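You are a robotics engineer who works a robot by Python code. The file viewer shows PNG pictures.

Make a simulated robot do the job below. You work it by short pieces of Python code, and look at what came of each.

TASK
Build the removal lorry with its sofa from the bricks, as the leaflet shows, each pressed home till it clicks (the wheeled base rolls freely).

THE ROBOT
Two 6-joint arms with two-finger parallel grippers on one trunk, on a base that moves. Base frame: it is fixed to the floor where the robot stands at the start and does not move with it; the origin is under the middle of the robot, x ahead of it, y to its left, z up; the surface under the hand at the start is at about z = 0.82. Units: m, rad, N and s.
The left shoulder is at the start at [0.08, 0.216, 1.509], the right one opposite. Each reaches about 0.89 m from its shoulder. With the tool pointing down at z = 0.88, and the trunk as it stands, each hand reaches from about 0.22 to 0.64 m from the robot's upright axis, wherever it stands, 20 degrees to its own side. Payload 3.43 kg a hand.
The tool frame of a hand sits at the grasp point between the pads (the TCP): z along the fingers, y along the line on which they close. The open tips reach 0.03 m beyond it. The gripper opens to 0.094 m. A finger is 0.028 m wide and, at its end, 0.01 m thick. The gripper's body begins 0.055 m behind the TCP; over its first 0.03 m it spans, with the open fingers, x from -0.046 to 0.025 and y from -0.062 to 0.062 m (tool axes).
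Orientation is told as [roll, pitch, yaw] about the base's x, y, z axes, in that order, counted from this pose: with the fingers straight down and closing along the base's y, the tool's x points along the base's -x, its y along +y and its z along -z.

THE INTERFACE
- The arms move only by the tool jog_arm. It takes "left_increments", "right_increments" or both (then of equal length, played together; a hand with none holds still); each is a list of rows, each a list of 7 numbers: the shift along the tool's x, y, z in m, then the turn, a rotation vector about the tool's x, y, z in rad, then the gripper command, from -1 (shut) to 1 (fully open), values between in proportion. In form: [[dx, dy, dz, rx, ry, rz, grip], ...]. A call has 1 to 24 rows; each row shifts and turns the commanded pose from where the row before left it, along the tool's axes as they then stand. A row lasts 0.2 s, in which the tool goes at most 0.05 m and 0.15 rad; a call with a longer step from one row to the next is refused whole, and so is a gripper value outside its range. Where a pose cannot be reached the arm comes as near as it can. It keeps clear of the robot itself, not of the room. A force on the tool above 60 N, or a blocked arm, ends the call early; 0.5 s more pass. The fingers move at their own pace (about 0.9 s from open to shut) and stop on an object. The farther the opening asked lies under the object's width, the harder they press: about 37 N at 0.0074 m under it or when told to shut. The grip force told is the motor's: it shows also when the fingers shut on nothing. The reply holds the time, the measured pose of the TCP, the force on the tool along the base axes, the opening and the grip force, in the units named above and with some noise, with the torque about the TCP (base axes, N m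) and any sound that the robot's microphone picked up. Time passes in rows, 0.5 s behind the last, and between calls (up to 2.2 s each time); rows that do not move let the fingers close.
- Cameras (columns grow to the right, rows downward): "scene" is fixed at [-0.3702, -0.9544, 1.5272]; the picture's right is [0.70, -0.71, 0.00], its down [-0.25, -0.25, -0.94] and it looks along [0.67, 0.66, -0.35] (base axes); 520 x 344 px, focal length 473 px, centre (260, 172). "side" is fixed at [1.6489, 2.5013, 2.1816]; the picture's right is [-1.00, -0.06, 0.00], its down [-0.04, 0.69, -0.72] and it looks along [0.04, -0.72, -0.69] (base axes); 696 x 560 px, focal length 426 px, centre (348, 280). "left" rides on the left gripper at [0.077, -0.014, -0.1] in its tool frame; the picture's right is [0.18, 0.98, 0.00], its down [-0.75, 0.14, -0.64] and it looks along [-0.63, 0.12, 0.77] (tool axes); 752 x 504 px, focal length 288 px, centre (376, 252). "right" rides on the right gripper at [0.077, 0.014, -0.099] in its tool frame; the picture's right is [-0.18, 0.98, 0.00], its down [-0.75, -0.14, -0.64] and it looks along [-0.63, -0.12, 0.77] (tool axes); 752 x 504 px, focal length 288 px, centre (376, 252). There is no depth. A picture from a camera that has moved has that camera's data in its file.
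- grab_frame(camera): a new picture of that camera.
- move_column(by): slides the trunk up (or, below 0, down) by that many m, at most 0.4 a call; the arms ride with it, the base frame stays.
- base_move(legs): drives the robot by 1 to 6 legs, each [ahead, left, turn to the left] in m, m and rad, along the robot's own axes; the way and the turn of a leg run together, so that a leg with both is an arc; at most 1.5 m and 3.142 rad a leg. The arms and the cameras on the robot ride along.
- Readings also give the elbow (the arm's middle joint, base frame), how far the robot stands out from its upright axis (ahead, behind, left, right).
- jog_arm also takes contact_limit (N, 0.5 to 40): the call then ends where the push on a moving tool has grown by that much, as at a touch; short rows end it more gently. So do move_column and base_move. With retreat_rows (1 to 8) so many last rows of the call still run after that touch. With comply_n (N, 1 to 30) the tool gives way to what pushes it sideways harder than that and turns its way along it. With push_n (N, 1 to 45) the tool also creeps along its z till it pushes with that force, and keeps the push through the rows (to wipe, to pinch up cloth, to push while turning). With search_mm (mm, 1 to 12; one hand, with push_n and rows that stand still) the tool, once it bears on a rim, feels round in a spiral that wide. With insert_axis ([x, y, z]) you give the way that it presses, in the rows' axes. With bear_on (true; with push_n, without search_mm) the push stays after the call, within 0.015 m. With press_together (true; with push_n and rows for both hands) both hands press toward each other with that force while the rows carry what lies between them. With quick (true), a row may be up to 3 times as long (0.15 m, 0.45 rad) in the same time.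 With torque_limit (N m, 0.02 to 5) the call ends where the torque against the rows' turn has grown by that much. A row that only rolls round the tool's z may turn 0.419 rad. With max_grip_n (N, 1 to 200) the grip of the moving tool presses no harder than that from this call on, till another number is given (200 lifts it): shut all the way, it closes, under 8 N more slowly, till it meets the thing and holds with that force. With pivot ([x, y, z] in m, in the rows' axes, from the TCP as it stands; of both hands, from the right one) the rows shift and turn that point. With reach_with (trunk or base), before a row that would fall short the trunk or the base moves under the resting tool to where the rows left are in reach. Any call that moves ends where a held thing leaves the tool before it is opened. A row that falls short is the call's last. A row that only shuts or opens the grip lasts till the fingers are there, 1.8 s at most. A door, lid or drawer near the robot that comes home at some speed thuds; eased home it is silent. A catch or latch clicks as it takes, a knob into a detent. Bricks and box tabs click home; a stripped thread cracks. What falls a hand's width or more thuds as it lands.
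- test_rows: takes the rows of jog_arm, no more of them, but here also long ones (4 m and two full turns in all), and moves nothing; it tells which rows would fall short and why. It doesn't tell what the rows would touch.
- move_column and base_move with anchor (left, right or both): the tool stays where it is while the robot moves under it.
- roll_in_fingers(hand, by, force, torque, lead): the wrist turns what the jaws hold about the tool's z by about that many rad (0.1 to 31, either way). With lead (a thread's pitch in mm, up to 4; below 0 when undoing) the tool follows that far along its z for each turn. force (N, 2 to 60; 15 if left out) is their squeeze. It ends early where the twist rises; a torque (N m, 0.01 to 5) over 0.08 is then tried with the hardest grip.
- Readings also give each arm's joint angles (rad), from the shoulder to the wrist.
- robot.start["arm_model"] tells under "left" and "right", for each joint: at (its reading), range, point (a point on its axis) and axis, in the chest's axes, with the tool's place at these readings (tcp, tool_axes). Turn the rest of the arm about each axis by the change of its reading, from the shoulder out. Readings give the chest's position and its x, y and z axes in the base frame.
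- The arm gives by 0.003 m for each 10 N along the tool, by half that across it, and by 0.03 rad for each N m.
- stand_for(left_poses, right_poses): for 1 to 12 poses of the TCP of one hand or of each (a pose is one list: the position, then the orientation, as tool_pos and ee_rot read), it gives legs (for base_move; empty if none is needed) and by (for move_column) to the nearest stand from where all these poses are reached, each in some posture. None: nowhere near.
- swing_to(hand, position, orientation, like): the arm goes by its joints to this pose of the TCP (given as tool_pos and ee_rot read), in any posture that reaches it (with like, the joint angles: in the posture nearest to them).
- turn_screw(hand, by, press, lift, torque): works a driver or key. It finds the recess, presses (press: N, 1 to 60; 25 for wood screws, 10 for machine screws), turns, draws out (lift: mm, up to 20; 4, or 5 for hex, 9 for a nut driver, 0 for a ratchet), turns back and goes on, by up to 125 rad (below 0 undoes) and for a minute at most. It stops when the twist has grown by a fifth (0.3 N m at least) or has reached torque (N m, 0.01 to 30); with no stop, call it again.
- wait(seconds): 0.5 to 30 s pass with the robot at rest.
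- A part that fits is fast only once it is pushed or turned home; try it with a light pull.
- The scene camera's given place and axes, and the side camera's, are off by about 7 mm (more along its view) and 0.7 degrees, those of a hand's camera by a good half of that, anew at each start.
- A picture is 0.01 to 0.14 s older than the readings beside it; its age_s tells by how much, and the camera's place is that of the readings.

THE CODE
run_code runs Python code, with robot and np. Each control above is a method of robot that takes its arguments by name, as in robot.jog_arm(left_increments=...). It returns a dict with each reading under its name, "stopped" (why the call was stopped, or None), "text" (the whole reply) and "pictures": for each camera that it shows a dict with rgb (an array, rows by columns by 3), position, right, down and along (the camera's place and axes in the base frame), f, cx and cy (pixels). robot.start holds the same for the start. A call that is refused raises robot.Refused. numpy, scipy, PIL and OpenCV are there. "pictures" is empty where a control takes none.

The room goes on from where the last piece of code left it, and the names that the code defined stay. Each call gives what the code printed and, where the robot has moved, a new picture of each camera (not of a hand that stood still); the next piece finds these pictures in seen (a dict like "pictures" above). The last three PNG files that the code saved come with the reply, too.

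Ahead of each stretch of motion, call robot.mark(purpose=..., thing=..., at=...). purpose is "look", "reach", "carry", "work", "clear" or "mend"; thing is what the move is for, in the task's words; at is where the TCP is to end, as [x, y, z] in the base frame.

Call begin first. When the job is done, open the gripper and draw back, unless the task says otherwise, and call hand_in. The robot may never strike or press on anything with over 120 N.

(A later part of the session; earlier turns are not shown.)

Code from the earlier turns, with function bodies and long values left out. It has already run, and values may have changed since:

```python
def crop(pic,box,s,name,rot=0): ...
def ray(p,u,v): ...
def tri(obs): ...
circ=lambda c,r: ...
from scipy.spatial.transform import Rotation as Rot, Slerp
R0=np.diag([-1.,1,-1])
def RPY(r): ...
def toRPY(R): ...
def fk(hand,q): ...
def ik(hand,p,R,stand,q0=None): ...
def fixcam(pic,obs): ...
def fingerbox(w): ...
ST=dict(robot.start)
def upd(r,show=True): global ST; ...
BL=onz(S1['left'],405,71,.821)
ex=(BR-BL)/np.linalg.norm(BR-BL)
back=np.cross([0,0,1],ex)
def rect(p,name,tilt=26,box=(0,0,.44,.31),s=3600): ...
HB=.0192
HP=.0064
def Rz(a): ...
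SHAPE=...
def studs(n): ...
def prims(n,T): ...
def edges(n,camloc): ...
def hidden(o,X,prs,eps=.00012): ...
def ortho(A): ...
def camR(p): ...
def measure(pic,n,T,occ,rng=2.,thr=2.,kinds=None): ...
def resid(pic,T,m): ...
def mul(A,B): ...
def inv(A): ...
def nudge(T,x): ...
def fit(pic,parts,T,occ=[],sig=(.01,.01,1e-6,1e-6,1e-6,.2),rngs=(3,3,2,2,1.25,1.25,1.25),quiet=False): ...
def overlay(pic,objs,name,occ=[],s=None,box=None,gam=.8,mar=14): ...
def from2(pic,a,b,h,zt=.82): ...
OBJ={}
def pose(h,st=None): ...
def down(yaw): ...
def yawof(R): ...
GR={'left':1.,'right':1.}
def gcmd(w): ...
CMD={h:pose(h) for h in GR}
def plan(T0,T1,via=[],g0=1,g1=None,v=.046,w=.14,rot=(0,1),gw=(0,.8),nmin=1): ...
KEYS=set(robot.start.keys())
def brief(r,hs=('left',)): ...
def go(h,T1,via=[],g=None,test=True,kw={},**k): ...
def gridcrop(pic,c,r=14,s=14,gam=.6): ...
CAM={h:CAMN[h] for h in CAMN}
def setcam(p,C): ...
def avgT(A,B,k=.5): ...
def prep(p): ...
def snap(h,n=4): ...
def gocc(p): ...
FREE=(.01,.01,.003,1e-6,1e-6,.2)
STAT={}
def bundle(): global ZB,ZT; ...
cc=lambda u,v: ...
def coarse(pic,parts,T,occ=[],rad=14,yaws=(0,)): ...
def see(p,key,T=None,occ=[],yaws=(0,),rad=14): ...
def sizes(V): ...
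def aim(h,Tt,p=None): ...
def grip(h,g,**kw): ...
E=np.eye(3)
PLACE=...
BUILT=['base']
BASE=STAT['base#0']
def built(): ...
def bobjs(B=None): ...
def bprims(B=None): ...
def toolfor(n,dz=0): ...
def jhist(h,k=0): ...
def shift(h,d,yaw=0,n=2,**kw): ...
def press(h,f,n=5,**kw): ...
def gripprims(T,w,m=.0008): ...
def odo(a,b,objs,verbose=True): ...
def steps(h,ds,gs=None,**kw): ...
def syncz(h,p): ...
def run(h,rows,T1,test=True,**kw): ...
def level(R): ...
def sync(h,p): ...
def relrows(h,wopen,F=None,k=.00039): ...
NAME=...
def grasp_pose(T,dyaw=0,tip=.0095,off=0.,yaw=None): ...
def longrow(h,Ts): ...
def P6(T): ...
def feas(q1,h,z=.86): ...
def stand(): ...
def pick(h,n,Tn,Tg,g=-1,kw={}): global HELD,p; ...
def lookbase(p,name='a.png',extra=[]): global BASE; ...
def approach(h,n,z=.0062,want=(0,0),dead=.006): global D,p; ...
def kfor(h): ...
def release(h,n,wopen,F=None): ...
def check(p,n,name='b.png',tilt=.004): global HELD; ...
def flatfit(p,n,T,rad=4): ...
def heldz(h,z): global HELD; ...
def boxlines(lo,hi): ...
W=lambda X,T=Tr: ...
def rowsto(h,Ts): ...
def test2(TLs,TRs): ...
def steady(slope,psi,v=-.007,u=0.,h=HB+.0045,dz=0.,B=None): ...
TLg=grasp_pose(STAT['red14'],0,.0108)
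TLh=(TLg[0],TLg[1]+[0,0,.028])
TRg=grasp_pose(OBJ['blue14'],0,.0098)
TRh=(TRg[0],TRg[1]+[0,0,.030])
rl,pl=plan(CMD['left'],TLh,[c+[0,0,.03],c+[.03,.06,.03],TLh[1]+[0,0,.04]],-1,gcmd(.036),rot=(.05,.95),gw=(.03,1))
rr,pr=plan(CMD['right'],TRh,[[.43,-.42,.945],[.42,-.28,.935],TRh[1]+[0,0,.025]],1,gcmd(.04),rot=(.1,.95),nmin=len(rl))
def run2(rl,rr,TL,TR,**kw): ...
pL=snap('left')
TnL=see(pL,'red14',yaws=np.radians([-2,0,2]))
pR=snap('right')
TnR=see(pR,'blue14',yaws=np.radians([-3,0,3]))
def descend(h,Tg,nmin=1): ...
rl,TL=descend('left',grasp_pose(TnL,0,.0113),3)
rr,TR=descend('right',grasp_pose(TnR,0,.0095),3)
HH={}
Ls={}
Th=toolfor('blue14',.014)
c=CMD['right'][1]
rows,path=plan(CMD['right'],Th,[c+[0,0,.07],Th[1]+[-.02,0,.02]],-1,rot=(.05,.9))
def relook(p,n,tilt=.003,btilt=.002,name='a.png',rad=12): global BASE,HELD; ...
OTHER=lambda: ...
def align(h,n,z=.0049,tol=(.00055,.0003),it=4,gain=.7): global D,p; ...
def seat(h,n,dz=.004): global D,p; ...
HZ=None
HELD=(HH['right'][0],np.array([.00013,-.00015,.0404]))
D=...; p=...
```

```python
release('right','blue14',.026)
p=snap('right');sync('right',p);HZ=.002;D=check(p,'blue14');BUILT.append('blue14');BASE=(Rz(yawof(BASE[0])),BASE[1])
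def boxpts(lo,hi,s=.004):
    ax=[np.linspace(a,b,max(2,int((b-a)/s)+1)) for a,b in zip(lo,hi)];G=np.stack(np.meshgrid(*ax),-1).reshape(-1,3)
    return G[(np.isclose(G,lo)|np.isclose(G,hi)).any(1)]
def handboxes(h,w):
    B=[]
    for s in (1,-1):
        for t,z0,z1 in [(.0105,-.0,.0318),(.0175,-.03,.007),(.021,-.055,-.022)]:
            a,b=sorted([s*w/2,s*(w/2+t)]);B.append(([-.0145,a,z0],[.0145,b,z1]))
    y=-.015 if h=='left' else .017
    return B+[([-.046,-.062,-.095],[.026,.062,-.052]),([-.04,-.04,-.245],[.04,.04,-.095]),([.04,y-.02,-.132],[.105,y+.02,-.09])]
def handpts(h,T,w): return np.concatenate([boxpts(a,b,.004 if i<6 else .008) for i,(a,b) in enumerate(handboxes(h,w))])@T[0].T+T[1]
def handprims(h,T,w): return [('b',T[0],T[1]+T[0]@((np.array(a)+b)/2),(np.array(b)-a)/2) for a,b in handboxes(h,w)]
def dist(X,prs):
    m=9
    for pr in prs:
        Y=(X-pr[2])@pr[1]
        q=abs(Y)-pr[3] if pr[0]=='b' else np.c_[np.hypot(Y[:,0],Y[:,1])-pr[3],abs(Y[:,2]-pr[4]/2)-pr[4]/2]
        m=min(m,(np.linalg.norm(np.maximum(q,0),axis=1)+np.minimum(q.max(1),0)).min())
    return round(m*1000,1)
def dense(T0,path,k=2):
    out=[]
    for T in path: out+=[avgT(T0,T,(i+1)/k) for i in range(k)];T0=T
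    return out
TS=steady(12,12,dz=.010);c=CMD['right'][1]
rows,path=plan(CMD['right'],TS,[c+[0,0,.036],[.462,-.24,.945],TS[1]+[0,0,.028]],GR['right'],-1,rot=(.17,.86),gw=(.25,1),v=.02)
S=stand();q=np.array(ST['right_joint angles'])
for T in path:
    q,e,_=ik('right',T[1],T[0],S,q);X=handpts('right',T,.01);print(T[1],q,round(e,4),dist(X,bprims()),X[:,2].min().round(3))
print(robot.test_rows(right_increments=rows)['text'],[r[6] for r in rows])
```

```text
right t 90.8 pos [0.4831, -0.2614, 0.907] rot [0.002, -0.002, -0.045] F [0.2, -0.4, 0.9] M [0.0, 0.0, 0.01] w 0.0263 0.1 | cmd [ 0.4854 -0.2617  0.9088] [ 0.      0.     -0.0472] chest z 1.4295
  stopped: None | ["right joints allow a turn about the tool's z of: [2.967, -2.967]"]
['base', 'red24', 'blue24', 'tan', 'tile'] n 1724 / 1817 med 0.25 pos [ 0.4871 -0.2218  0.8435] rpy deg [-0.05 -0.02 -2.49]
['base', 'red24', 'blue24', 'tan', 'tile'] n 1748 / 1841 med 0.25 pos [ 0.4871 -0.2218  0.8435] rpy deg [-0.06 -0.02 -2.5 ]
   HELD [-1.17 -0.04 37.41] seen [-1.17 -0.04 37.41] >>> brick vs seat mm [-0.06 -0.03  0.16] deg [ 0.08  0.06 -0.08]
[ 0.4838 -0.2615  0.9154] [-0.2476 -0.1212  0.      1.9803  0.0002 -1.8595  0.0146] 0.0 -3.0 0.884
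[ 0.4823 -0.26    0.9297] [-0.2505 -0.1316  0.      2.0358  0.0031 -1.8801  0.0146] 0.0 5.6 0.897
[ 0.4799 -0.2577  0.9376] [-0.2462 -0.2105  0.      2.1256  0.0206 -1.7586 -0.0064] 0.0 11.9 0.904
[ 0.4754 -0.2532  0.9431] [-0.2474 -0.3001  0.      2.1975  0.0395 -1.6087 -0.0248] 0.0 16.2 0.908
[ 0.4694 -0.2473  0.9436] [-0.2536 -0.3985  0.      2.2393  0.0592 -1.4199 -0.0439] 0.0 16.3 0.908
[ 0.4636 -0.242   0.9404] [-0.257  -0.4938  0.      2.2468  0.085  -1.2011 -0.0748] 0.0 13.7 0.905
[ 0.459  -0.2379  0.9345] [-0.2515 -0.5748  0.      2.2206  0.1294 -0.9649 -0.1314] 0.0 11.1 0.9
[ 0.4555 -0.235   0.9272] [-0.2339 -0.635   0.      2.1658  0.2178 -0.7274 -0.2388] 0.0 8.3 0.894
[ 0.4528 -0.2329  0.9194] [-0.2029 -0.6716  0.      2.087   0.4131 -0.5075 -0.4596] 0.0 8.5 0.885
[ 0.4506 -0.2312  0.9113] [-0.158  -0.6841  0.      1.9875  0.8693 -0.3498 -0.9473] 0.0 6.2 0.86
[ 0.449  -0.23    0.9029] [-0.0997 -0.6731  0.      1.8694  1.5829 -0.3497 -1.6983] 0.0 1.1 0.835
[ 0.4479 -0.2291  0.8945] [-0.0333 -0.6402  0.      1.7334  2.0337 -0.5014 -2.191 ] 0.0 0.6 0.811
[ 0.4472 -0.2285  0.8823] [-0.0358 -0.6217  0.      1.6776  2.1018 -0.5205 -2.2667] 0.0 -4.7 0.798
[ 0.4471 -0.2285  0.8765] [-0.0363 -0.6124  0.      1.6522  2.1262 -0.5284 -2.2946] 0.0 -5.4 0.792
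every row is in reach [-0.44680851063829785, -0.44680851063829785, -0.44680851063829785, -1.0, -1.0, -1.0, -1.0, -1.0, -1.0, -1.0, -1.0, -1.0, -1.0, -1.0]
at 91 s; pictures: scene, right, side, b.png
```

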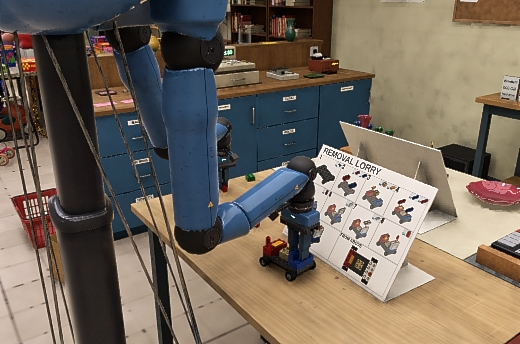

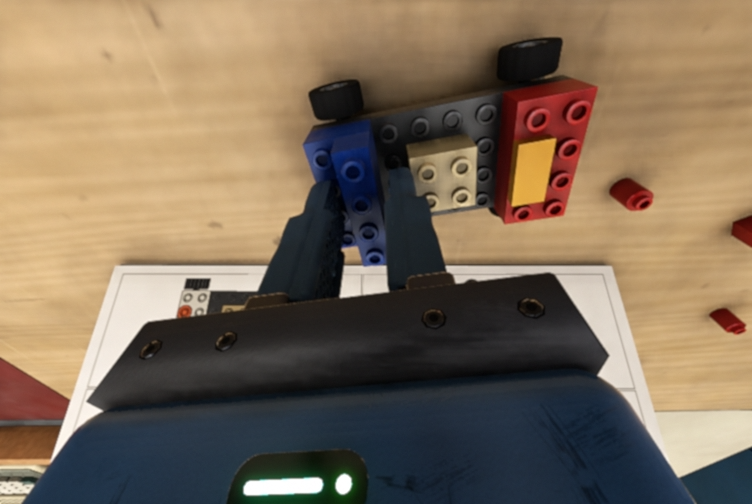

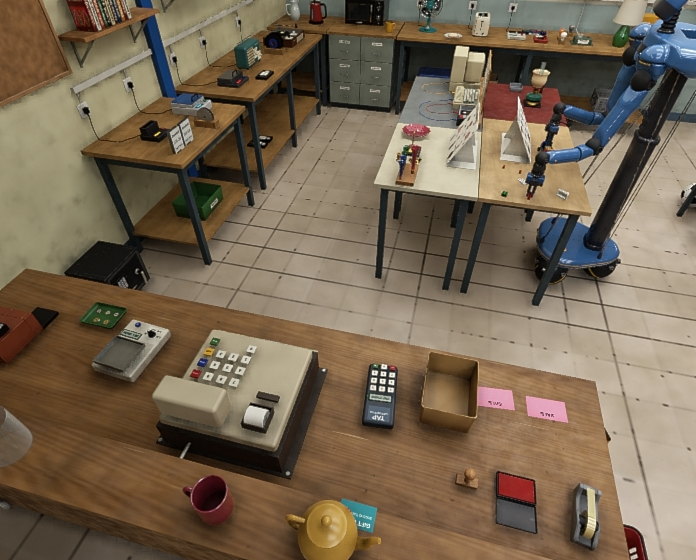

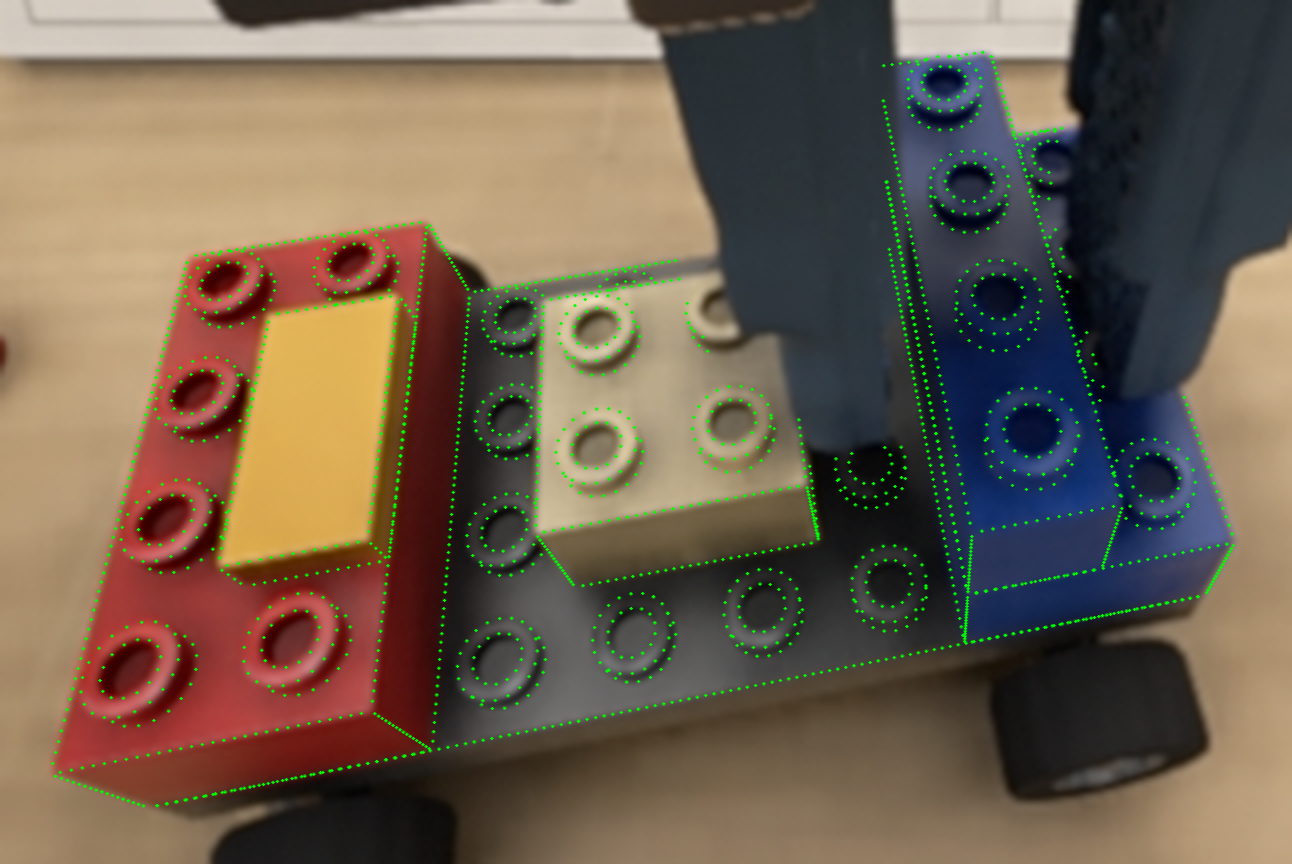

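```python
c=setcam(dict(f=288.5,cx=376,cy=252),CAM['left'])
for u,v in [(180,283),(583,331),(125,362),(620,412)]:
    o,d=ray(c,u,v);print(o+d*(.025-o[0])/d[0])
def steady(slope,psi,roll,v=-.007,u=0.,h=HB+.0045,dz=0.):
    R=Rz(np.radians(psi))@Rot.from_euler('y',-np.radians(90-slope)).as_matrix()@R0@Rz(np.radians(roll))
    low={0:[.014,0,.0315],180:[-.014,0,.0315],90:[0,-.0095,.029],-90:[0,.0095,.029]}[roll]
    c=BASE[1]+BASE[0]@[v,-u,HP+h+dz];return (R,c-R@low)
yb=yawof(BASE[0])
def lp(n,yaw,hz,off=0,dz=0):
    T=mul(BASE,PLACE[n]);R=down(yb+np.radians(yaw));return (R,T[1]+[0,0,hz+dz]-off*R[:,0])
LP={'red14':(lp('red14',0,.040),.024),'r1a':(lp('r1a',-90,.0405,.0078),.024),'r1b':(lp('r1b',-90,.0405,.0078),.024),'win':(lp('win',0,.058),.024),'white':(lp('white',0,.033),.04),'lamp':(lp('lamp',0,.039),.024)}
for sl,psi,roll in [(12,12,180),(10,15,90),(10,15,-90),(7,15,90),(7,15,-90),(25,15,0)]:
    T=steady(sl,psi,roll,u=.002);X=handpts('right',T,0);q,e,_=ik('right',T[1],T[0],S,[0,-.6,0,1.6,2.,-.6,-.5])
    print(sl,psi,roll,q,round(e,4),'cam',(T[1]+T[0]@CAM['right'][1]).round(3),'minz',X[:,2].min().round(3),'cart',dist(X,[x for k,B in bobjs() if k!='tan' for x in prims(k,B)]),{k:float(dist(X,handprims('left',*v))) for k,v in LP.items()})
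    up=(CMD['right'][0],CMD['right'][1]+[0,0,.03]);lup=(CMD['left'][0],np.array([.6,.1,.94]))
    print('    ',{k:test2([lup,lup,(v[0][0],v[0][1]+[0,0,.012]),v[0]],[up,T,T,T])[:110] for k,v in LP.items()})
```

```text
[ 0.025  -0.046  -0.0556]
[ 0.025   0.0481 -0.0551]
[ 0.025  -0.0456 -0.0733]
[ 0.025   0.0446 -0.0741]
12 12 180 [-0.0415 -0.6273  0.      1.7234  2.0457 -0.4967  0.9423] 0.0 cam [ 0.378 -0.265  0.983] minz 0.86 cart 5.5 {'red14': 16.8, 'r1a': 8.0, 'r1b': 8.1, 'win': -0.2, 'white': 4.4, 'lamp': 16.1}
     {'red14': "right hand would fall short: row 2, 3, 4 (row 2: the arm would meet the robot's body; short by 0.019 m and 0.9", 'r1a': "right hand would fall short: row 2, 3, 4 (row 2: the arm would meet the robot's body; short by 0.019 m and 0.9", 'r1b': "right hand would fall short: row 2, 3, 4 (row 2: the arm would meet the robot's body; short by 0.019 m and 0.9", 'win': "right hand would fall short: row 2, 3, 4 (row 2: the arm would meet the robot's body; short by 0.019 m and 0.9", 'white': "right hand would fall short: row 2, 3, 4 (row 2: the arm would meet the robot's body; short by 0.019 m and 0.9", 'lamp': "right hand would fall short: row 2, 3, 4 (row 2: the arm would meet the robot's body; short by 0.019 m and 0.9"}
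10 15 90 [ 0.0801 -0.5942  0.      1.6641  1.9548 -0.6675 -0.5988] 0.0 cam [ 0.347 -0.186  0.924] minz 0.836 cart 6.8 {'red14': 15.8, 'r1a': 2.0, 'r1b': 8.0, 'win': 13.3, 'white': 6.4, 'lamp': 19.1}
     {'red14': 'every row is in reach', 'r1a': 'every row is in reach', 'r1b': 'every row is in reach', 'win': 'every row is in reach', 'white': 'every row is in reach', 'lamp': 'every row is in reach'}
10 15 -90 [ 0.0798 -0.594   0.      1.6634  1.9558 -0.6674  2.5418] 0.0 cam [ 0.377 -0.324  0.886] minz 0.836 cart 6.8 {'red14': 15.8, 'r1a': 2.0, 'r1b': 8.0, 'win': 13.3, 'white': 6.4, 'lamp': 19.1}
     {'red14': "right hand would fall short: row 2, 3, 4 (row 2: the arm can't take that pose from this posture; short by 0.01", 'r1a': "right hand would fall short: row 2, 3, 4 (row 2: the arm can't take that pose from this posture; short by 0.01", 'r1b': "right hand would fall short: row 2, 3, 4 (row 2: the arm can't take that pose from this posture; short by 0.01", 'win': "right hand would fall short: row 2, 3, 4 (row 2: the arm can't take that pose from this posture; short by 0.01", 'white': "right hand would fall short: row 2, 3, 4 (row 2: the arm can't take that pose from this posture; short by 0.01", 'lamp': "right hand would fall short: row 2, 3, 4 (row 2: the arm can't take that pose from this posture; short by 0.01"}
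7 15 90 [ 0.0956 -0.5785  0.      1.6119  2.0453 -0.7265 -0.6918] 0.0 cam [ 0.344 -0.187  0.917] minz 0.831 cart 6.8 {'red14': 15.9, 'r1a': 4.3, 'r1b': 9.0, 'win': 13.3, 'white': 8.1, 'lamp': 20.3}
     {'red14': 'every row is in reach', 'r1a': 'every row is in reach', 'r1b': 'every row is in reach', 'win': 'every row is in reach', 'white': 'every row is in reach', 'lamp': 'every row is in reach'}
7 15 -90 [ 0.0953 -0.5783  0.      1.6112  2.0462 -0.7264  2.4489] 0.0 cam [ 0.376 -0.324  0.879] minz 0.831 cart 6.8 {'red14': 15.9, 'r1a': 4.3, 'r1b': 9.0, 'win': 13.3, 'white': 8.1, 'lamp': 20.3}
     {'red14': "right hand would fall short: row 2, 3, 4 (row 2: the arm can't take that pose from this posture; short by 0.01", 'r1a': "right hand would fall short: row 2, 3, 4 (row 2: the arm can't take that pose from this posture; short by 0.01", 'r1b': "right hand would fall short: row 2, 3, 4 (row 2: the arm can't take that pose from this posture; short by 0.01", 'win': "right hand would fall short: row 2, 3, 4 (row 2: the arm can't take that pose from this posture; short by 0.01", 'white': "right hand would fall short: row 2, 3, 4 (row 2: the arm can't take that pose from this posture; short by 0.01", 'lamp': "right hand would fall short: row 2, 3, 4 (row 2: the arm can't take that pose from this posture; short by 0.01"}
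25 15 0 [-0.0332 -0.6383  0.      1.9053  1.2099 -0.4915 -1.3976] 0.0 cam [ 0.339 -0.241  0.877] minz 0.842 cart 4.0 {'red14': 15.0, 'r1a': -8.9, 'r1b': 6.0, 'win': 8.3, 'white': -1.1, 'lamp': 9.0}
     {'red14': 'every row is in reach', 'r1a': 'every row is in reach', 'r1b': 'every row is in reach', 'win': 'every row is in reach', 'white': 'every row is in reach', 'lamp': 'every row is in reach'}
at 91 s; pictures: scene, side
```

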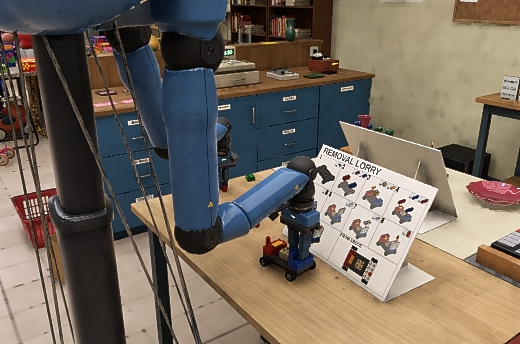

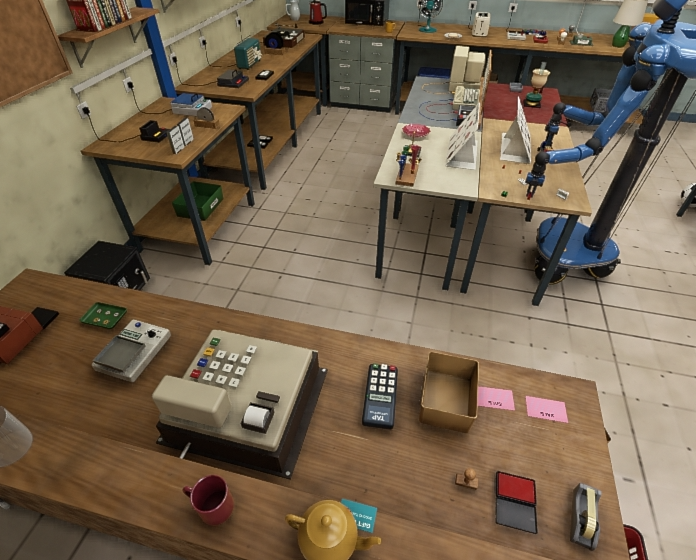

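```python
def handboxes(h,w):
    B=[]
    for s in (1,-1):
        for t,z0,z1 in [(.0105,-.0,.0318),(.0175,-.03,.007),(.021,-.055,-.022)]:
            a,b=sorted([s*w/2,s*(w/2+t)]);B.append(([-.0145,a,z0],[.0145,b,z1]))
    y=-.015 if h=='left' else .017;W=max(.05,w/2+.021)
    return B+[([-.046,-W,-.095],[.026,W,-.052]),([-.04,-.04,-.245],[.04,.04,-.095]),([.04,y-.02,-.132],[.105,y+.02,-.09])]
TS=steady(12,15,90,v=-.004,u=.003,dz=.010);c=CMD['right'][1]
rows,path=plan(CMD['right'],TS,[c+[0,0,.038],[.462,-.24,.945],TS[1]+[0,0,.026]],GR['right'],-1,rot=(.2,.85),gw=(.25,1),v=.02)
q=np.array(ST['right_joint angles']);ok=True
for T,rw in zip(path,rows):
    q,e,_=ik('right',T[1],T[0],S,q);X=handpts('right',T,.026 if T[1][2]>.92 or rw[6]>-1 else 0);dd=dist(X,bprims());print(T[1],q,round(e,4),dd,X[:,2].min().round(3),rw[6]);ok&=dd>2.5 and X[:,2].min()>.84
print(ok)
if ok:
    robot.mark(purpose='reach',thing='lorry (to steady it)',at=(TS[1]-[0,0,.01]).tolist())
    r=run('right',rows,TS);print(r['right_joint angles'])
    p=snap('right');sync('right',p);lookbase(p);print('tip in base frame',(mul(inv(BASE),p['T'])[0]@[0,-.0095,.029]+mul(inv(BASE),p['T'])[1]-[0,0,HP])*1000)
```

```text
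[ 0.4838 -0.2615  0.9153] [-0.2475 -0.1212  0.      1.9801  0.0002 -1.8592  0.0146] 0.0 5.0 0.884 -0.44680851063829785
[ 0.4826 -0.2604  0.9287] [-0.2397 -0.1247  0.      2.0261  0.0183 -1.8887  0.0283] 0.0 7.8 0.896 -0.44680851063829785
[ 0.4817 -0.2594  0.9337] [-0.1841 -0.1634  0.      2.0734  0.1087 -1.8322  0.078 ] 0.0 8.5 0.899 -1.0
[ 0.4802 -0.2579  0.9384] [-0.1289 -0.2066  0.      2.1145  0.1977 -1.7658  0.1224] 0.0 10.7 0.901 -1.0
[ 0.4779 -0.2557  0.9423] [-0.0755 -0.2555  0.      2.1486  0.2852 -1.6879  0.1603] 0.0 11.1 0.903 -1.0
[ 0.4746 -0.2525  0.9446] [-0.0251 -0.3109  0.      2.1725  0.3716 -1.5955  0.1887] 0.0 11.9 0.904 -1.0
[ 0.471  -0.2489  0.9448] [ 0.0231 -0.3699  0.      2.1827  0.4594 -1.4898  0.2032] 0.0 12.8 0.903 -1.0
[ 0.4674 -0.2452  0.9441] [ 0.0685 -0.4284  0.      2.1806  0.5519 -1.378   0.2031] 0.0 14.8 0.902 -1.0
[ 0.4642 -0.2416  0.9424] [ 0.1096 -0.4839  0.      2.1651  0.6525 -1.2628  0.1871] 0.0 15.6 0.901 -1.0
[ 0.4615 -0.2384  0.9395] [ 0.1442 -0.533   0.      2.1347  0.7656 -1.147   0.1535] 0.0 15.3 0.899 -1.0
[ 0.4598 -0.2359  0.9354] [ 0.1701 -0.5724  0.      2.0894  0.8957 -1.0343  0.1011] 0.0 15.0 0.896 -1.0
[ 0.4589 -0.2342  0.9306] [ 0.1839 -0.6011  0.      2.032   1.0474 -0.9272  0.0291] 0.0 11.2 0.893 -1.0
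[ 0.4584 -0.2332  0.9256] [ 0.18   -0.6207  0.      1.9657  1.2272 -0.825  -0.0653] 0.0 6.2 0.89 -1.0
[ 0.458  -0.2324  0.9205] [ 0.1501 -0.6312  0.      1.8922  1.448  -0.7248 -0.1912] 0.0 4.2 0.887 -1.0
[ 0.4577 -0.232   0.9154] [ 0.084  -0.6326  0.      1.8126  1.737  -0.6266 -0.3718] 0.0 11.2 0.878 -1.0
[ 0.4575 -0.2315  0.9047] [ 0.0689 -0.619   0.      1.7612  1.8217 -0.6178 -0.4489] 0.0 4.9 0.867 -1.0
[ 0.4575 -0.2314  0.8989] [ 0.0685 -0.6109  0.      1.7373  1.8433 -0.6215 -0.4753] 0.0 5.0 0.861 -1.0
True
right t 94.7 pos [0.4568, -0.2314, 0.899] rot [1.359, -0.002, -1.312] F [-0.8, -0.8, 0.1] M [-0.02, -0.01, -0.01] w 0.0002 26.1 | cmd [ 0.4575 -0.2314  0.8989] [ 1.3614 -0.     -1.309 ] chest z 1.4296
  stopped: None | ["right joints allow a turn about the tool's z of: [3.491, -2.443]"]
[0.065, -0.618, 0.0, 1.747, 1.84, -0.614, -0.471]
['base', 'red24', 'blue24', 'tan', 'tile', 'blue14'] n 1215 / 1315 med 0.48 pos [ 0.4875 -0.2219  0.8446] rpy deg [-0.05 -0.04 -2.28]
tip in base frame [-5.7496 -3.2322 32.8678]
at 95 s; pictures: scene, right, side, a.png
```

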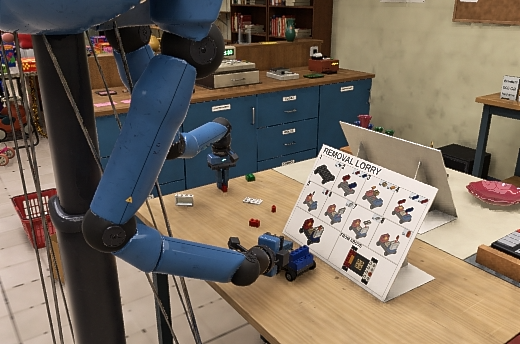

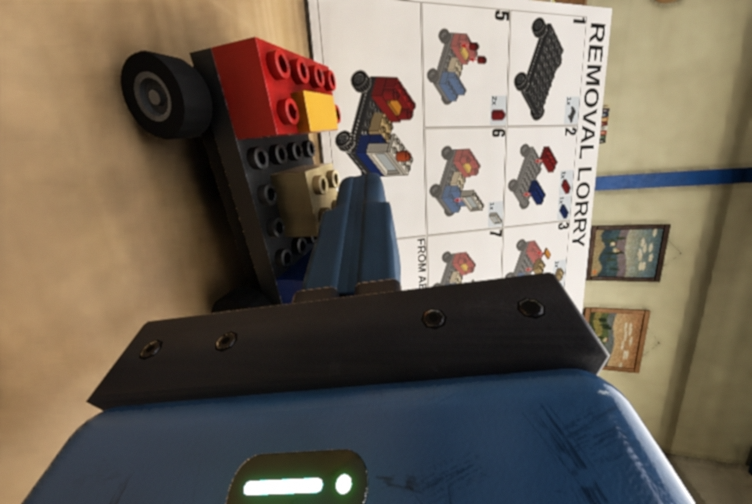

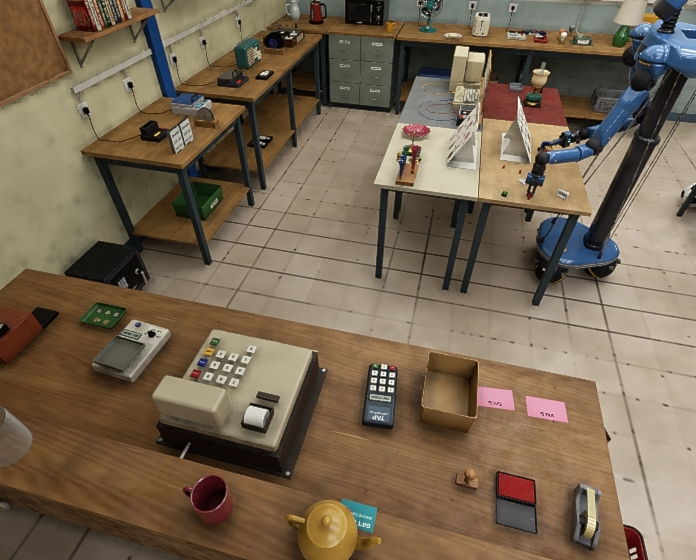

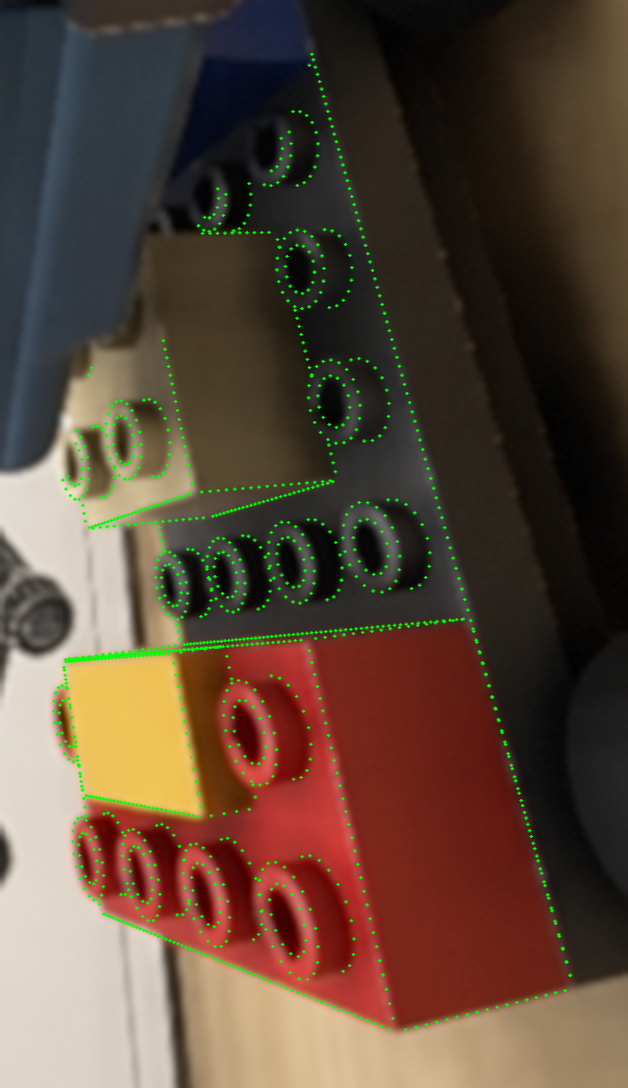

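```python
crop(p,(320,0,620,300),4.5,'c.png',90)
robot.mark(purpose='work',thing='lorry (hold it down)',at=(TS[1]-[0,0,.01]).tolist())
steps('right',[[.002,0,-.003],[.0005,0,-.003],[0,0,-.002]])
ax=(CMD['right'][0].T@[0,0,-1.]).tolist()
r=press('right',6,5,insert_axis=ax,bear_on=True)
pR=snap('right');sync('right',pR);lookbase(pR)
def tipinbase():
    L=mul(inv(BASE),pR['T']);return ((L[0]@[0,-.0095,.029]+L[1]-[0,0,HP])*1000).round(1)
print('tip in base frame',tipinbase())
```

```text
right t 95.6 pos [0.4595, -0.2321, 0.8905] rot [1.359, -0.001, -1.312] F [0.8, 0.5, -0.1] M [-0.01, -0.02, -0.05] w 0.0002 26.3 | cmd [ 0.4586 -0.2316  0.8912] [ 1.3614 -0.     -1.309 ] chest z 1.4296
  stopped: None | ["right joints allow a turn about the tool's z of: [3.491, -2.443]"]
right t 96.8 pos [0.4605, -0.2304, 0.891] rot [1.365, 0.0, -1.309] F [-0.6, -0.3, 5.4] M [0.08, -0.15, 0.04] w 0.0002 26.2 | cmd [ 0.4586 -0.2316  0.891 ] [ 1.3614 -0.     -1.309 ] chest z 1.4281
  stopped: None | ['left_mean force: [-0.05, -0.05, -0.15]', 'right_mean force: [-1.08, 0.37, 4.26]', 'right_still pressing with: 6', "right joints allow a turn about the tool's z of: [3.491, -2.443]"]
['base', 'red24', 'blue24', 'tan', 'tile', 'blue14'] n 1087 / 1180 med 0.41 pos [ 0.4884 -0.2218  0.8448] rpy deg [-0.17 -0.05 -2.41]
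tip in base frame [-3.3 -2.6 24. ]
at 97 s; pictures: scene, right, side, c.png, a.png
```

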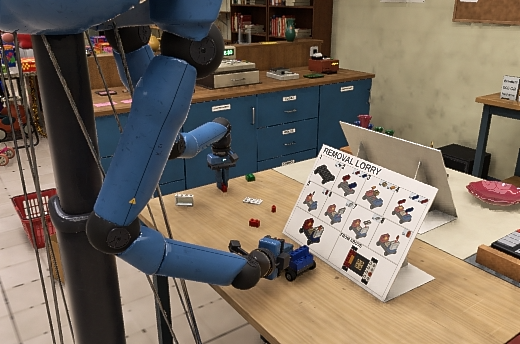

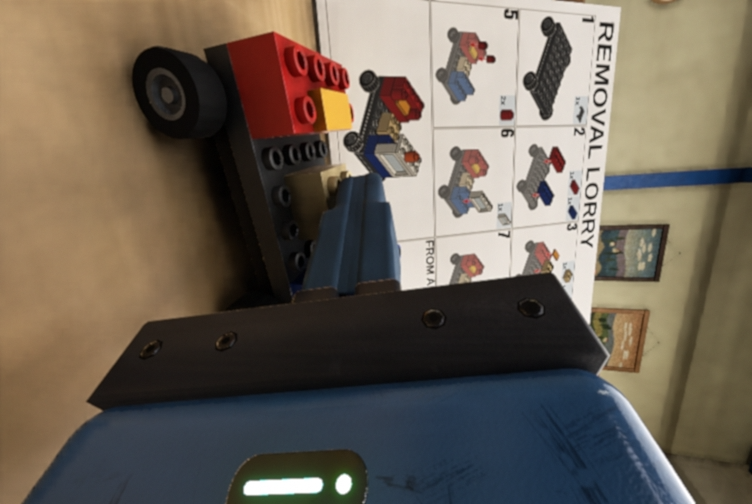

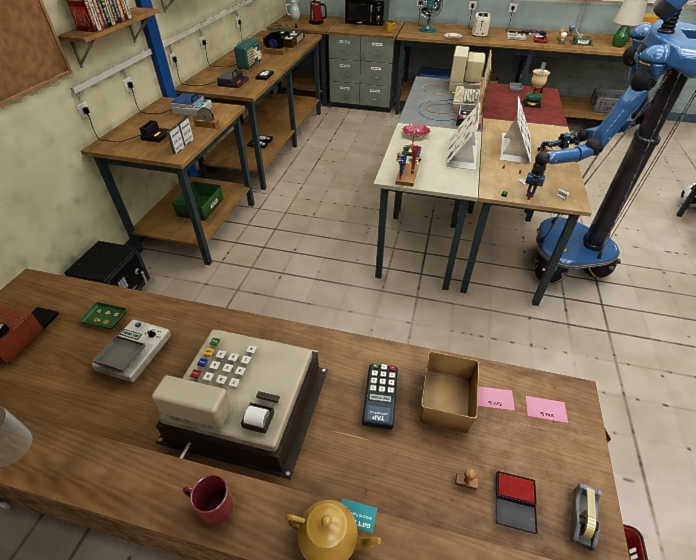

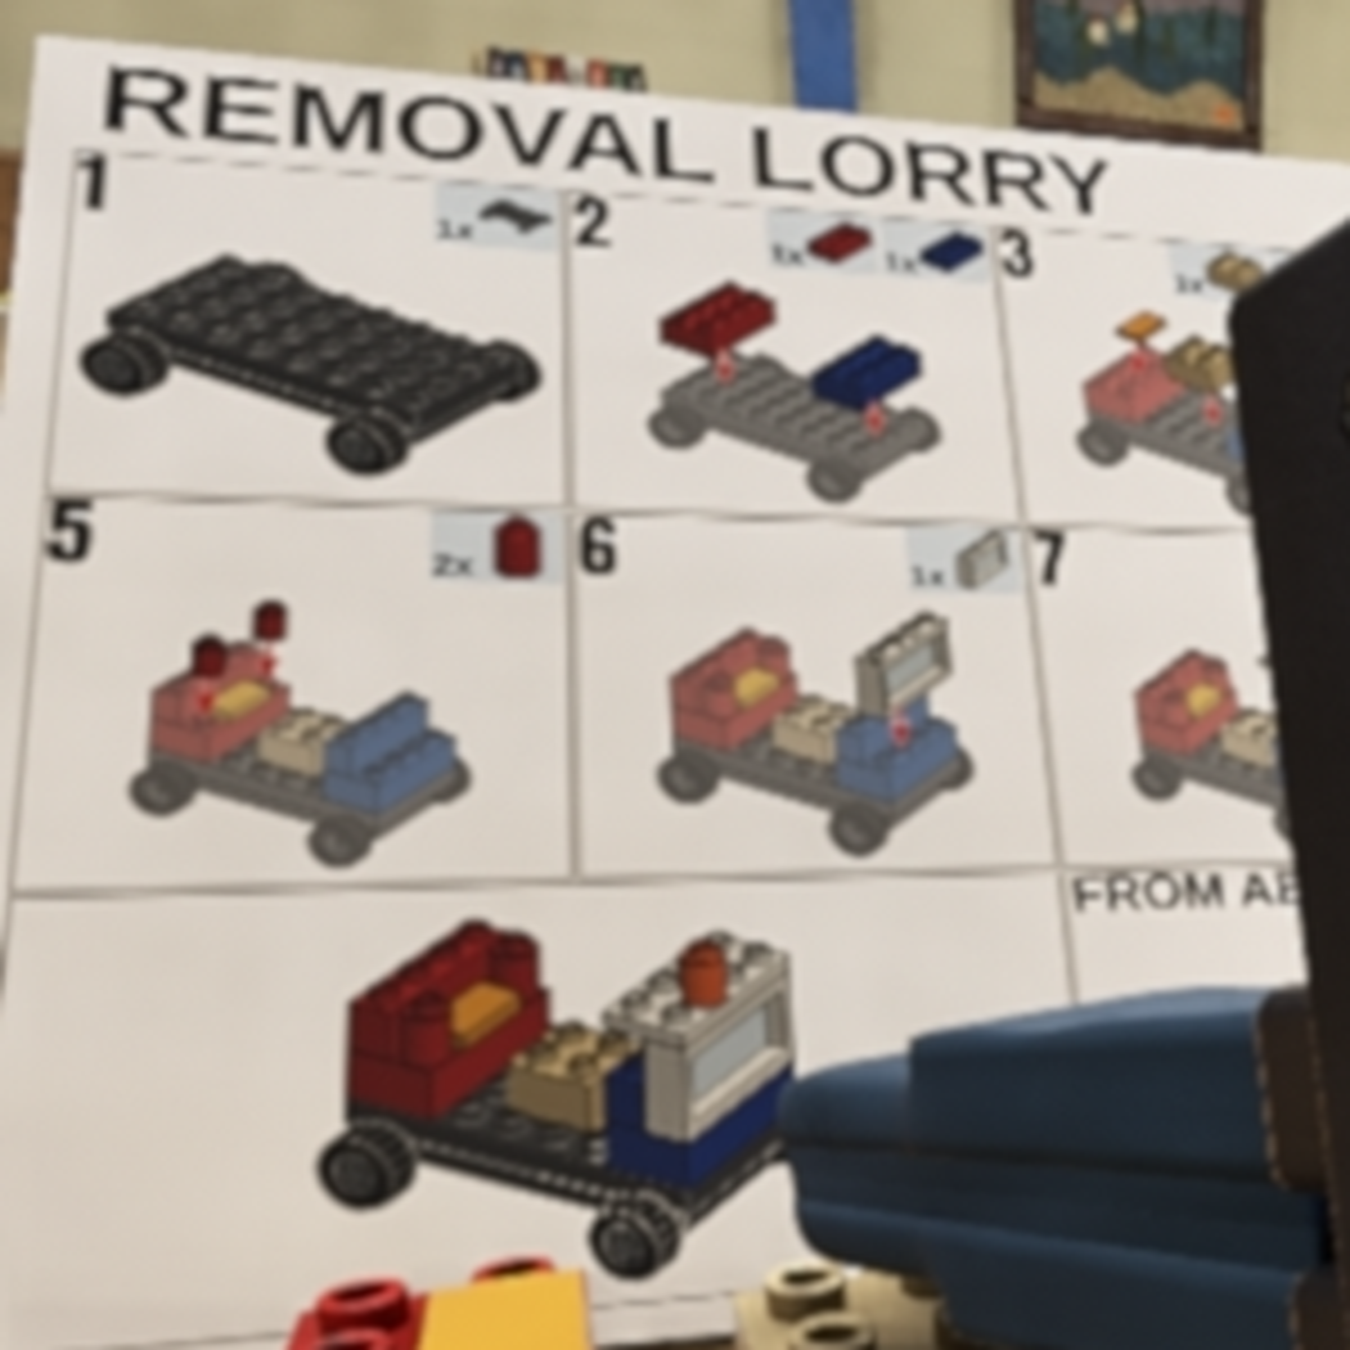

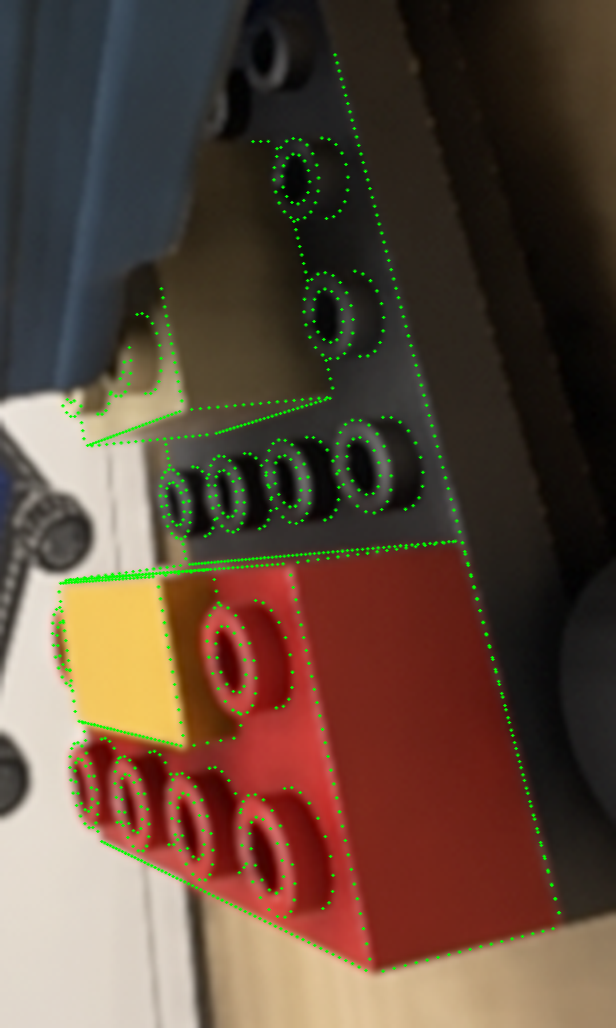

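```python
OTHER=lambda:handprims('right',pose('right'),0)
def brief(r,hs=('left',)):
    for h in hs: print(h,'t',r['clock'],'pos',r[h+'_tool_pos'],'rot',r[h+'_ee_rot'],'F',r[h+'_force'],'M',r[h+'_torque'],'w',r[h+'_grip_width'],r[h+'_gripper_force'],'| cmd',CMD[h][1],'| right F',r['right_force'])
    print('  stopped:',r['stopped'],'|',[l for l in r['text'].split('\n') if l.split(':')[0] not in KEYS and 'joints allow' not in l])
LEAF=('b',np.stack([ex,np.cross(np.sin(.49)*back+np.cos(.49)*E[2],ex),np.sin(.49)*back+np.cos(.49)*E[2]],1),BL+.21*ex+.152*(np.sin(.49)*back+np.cos(.49)*E[2]),np.array([.215,.004,.155]))
def clearance(path,w,n=None,skip=0):
    loose=[q for k in ['r1a','r1b','r12','green','white','win','lamp'] if k not in BUILT and k!=n for q in prims(k,STAT[k])];out=[]
    for T in dense(CMD['left'],path)[skip:]:
        X=handpts('left',T,w)
        if n:
            nx,ny,H,_=SHAPE[n];B=mul(T,HELD);X=np.r_[X,boxpts([-nx*.008,-ny*.008,0],[nx*.008,ny*.008,H])@B[0].T+B[1]]
        out.append([dist(X,bprims()),dist(X,OTHER()),dist(X,loose),dist(X,[LEAF])])
    out=np.array(out);print('clearance cart/right/loose/leaflet',out.min(0),'at',out.argmin(0),'of',len(out));return out.min(0)
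HELD=HH['left'];HELD=(HELD[0],np.array([-.00105,.00012,.0403]));HZ=None
Th=toolfor('red14',.015);Th=(Rot.from_rotvec([.002,0,0]).as_matrix()@Th[0],Th[1]+[-.002,0,-.001])
c=CMD['left'][1];rows,path=plan(CMD['left'],Th,[c+[0,0,.06],[.55,-.03,.94],Th[1]+[0,0.01,.018]],-1,rot=(.05,.85))
assert (clearance(path,.015,'red14')>5).all()
robot.mark(purpose='carry',thing=NAME['red14'],at=toolfor('red14')[1].tolist())
run('left',rows,Th)
p=snap('left');sync('left',p);D=relook(p,'red14')
```

```text
clearance cart/right/loose/leaflet [ 7.6 23.9 55.9 78. ] at [29 29 16 21] of 30
left t 100.2 pos [0.4879, -0.1663, 0.9243] rot [0.002, 0.0, -0.037] F [-0.1, 0.5, -0.4] M [-0.01, 0.01, 0.0] w 0.0144 37.1 | cmd [ 0.4877 -0.166   0.9247] | right F [-0.7, 0.3, 4.9]
  stopped: None | ['right_still pressing with: 6']
['base', 'red24', 'blue24', 'tan', 'tile', 'blue14'] n 1123 / 1129 med 0.25 pos [ 0.4865 -0.2213  0.8432] rpy deg [ 0.1  -0.02 -2.45]
   HELD [-1.05  0.12 40.3 ] seen [-1.1   0.15 40.3 ] >>> brick vs seat mm [-0.63 -0.71 15.52] deg [-0.04  0.05  0.24]
at 100 s; pictures: scene, left, side, a.png
```

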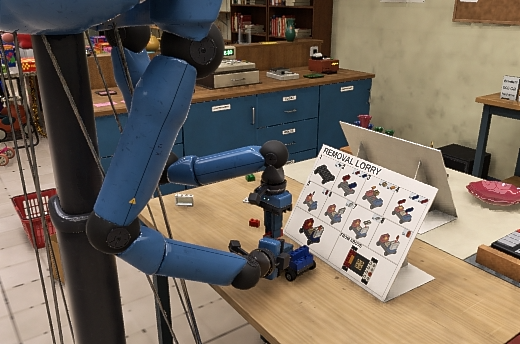

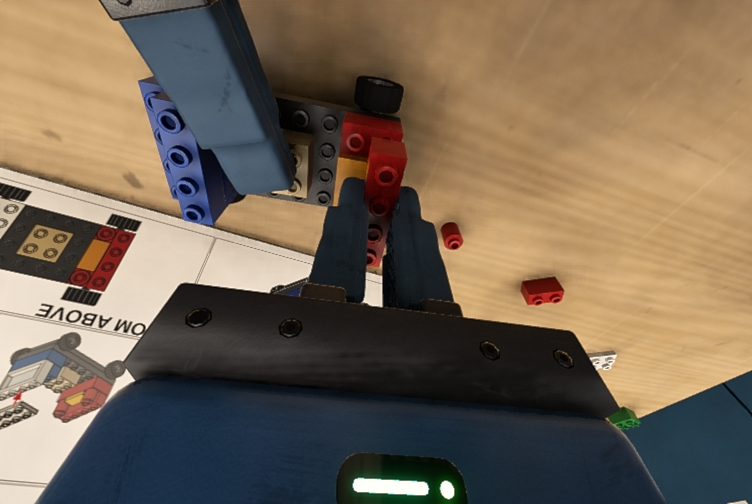

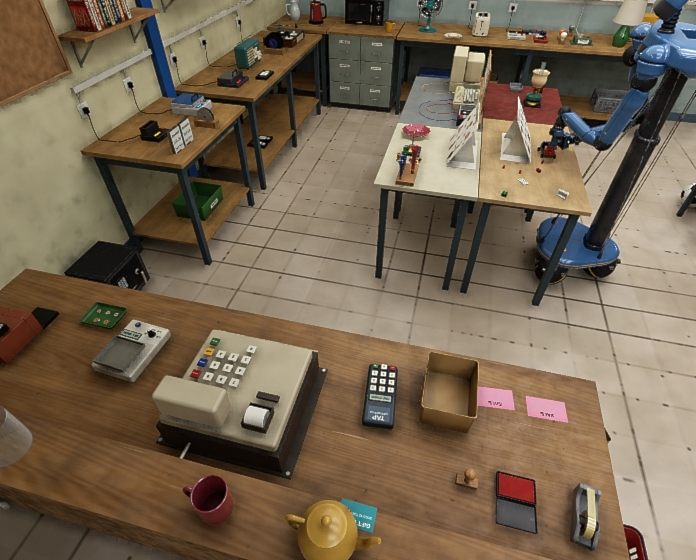

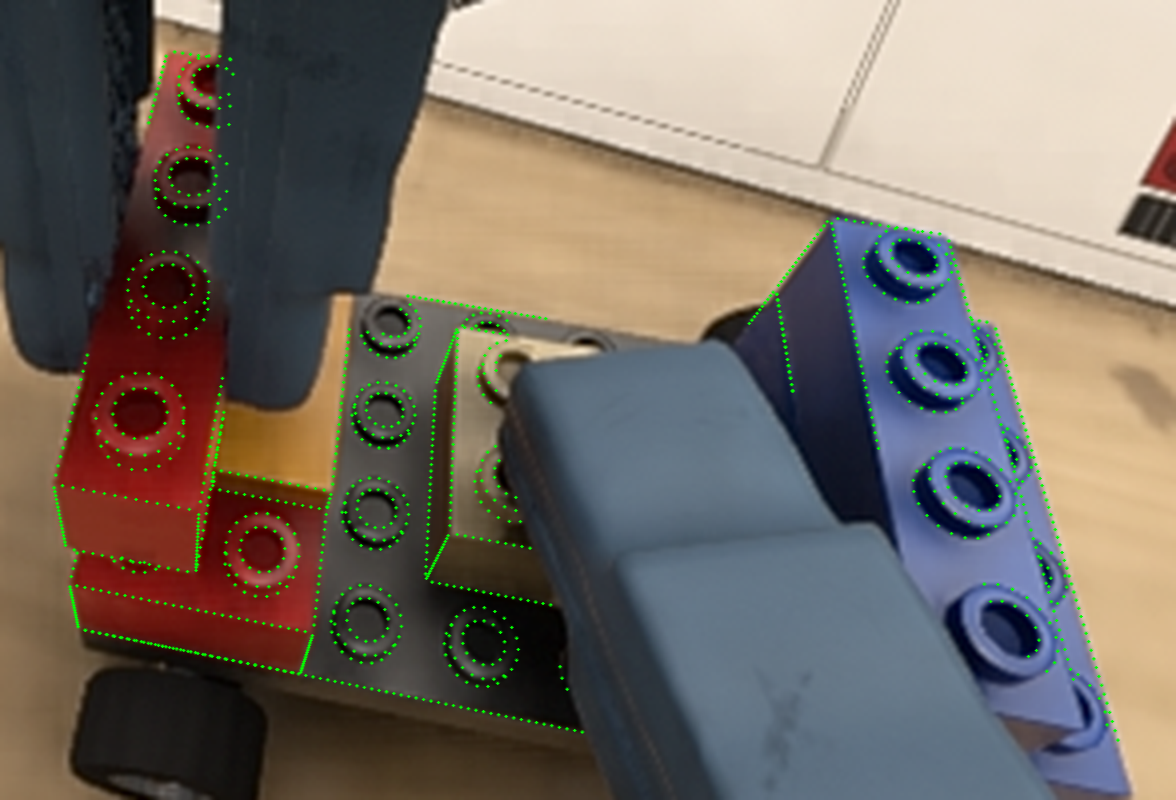

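```python
def approach(h,n,z=.0058,want=(0,0),dead=.006,off=(0,0)):
    global p,D
    rv=Rot.from_matrix(D[0]).as_rotvec();rv[:2]-=want;rv[abs(rv)<dead]=0;rv[2]*=.7
    dR=Rot.from_rotvec(-BASE[0]@rv).as_matrix();R,t=CMD[h];arm=R@HELD[1]
    T=(dR@R,t-BASE[0]@(D[1]-[*off,z])+arm-dR@arm)
    rows,_=plan(CMD[h],T,[np.r_[T[1][:2],t[2]-.002]],GR[h],nmin=3,v=.012);run(h,rows,T,False)
    p=snap(h);D=relook(p,n)
approach('left','red14',off=(0,.0015))
ok=align('left','red14',tol=(.0006,.00045),it=3) and seat('left','red14');print(ok)
```

```text
left t 101.2 pos [0.4881, -0.1633, 0.915] rot [0.002, 0.0, -0.037] F [0.6, 0.0, -0.1] M [0.0, -0.02, 0.02] w 0.0144 36.5 | cmd [ 0.4878 -0.164   0.915 ] | right F [0.1, -0.6, 5.0]
  stopped: None | ['right_still pressing with: 6']
['base', 'red24', 'blue24', 'tan', 'tile', 'blue14'] n 1050 / 1059 med 0.25 pos [ 0.4861 -0.221   0.8431] rpy deg [ 0.08  0.04 -2.41]
   HELD [-1.05  0.12 40.3 ] seen [-1.1   0.13 40.3 ] >>> brick vs seat mm [0.28 1.63 5.28] deg [-0.02  0.09  0.2 ]
left t 101.7 pos [0.4879, -0.1657, 0.9142] rot [0.002, 0.0, -0.037] F [-0.1, 0.2, -0.8] M [0.02, -0.02, -0.03] w 0.0144 36.9 | cmd [ 0.4876 -0.1652  0.9147] | right F [-0.8, -1.0, 5.4]
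  stopped: None | ['right_still pressing with: 6']
['base', 'red24', 'blue24', 'tan', 'tile', 'blue14'] n 1043 / 1045 med 0.25 pos [ 0.4858 -0.222   0.8434] rpy deg [ 0.14  0.02 -2.41]
   HELD [-1.05  0.12 40.3 ] seen [-1.09  0.14 40.3 ] >>> brick vs seat mm [0.08 0.33 5.23] deg [-0.06  0.06  0.19]
left t 102.5 pos [0.4876, -0.1664, 0.9118] rot [0.0, 0.0, -0.039] F [1.6, 0.4, 2.5] M [0.04, -0.04, -0.05] w 0.0144 36.9 | cmd [ 0.4876 -0.1652  0.9107] | right F [-0.4, 0.2, 5.9]
  stopped: None | ['right_still pressing with: 6']
['base', 'red24', 'blue24', 'tan', 'tile', 'blue14'] n 1018 / 1027 med 0.25 pos [ 0.4855 -0.222   0.8433] rpy deg [ 0.24  0.02 -2.37]
   HELD [-1.05  0.12 40.3 ] seen [-1.09  0.15 40.3 ] >>> brick vs seat mm [ 0.34 -0.01  2.67] deg [-0.25  0.06  0.07]
True
at 103 s; pictures: scene, left, side, a.png
```

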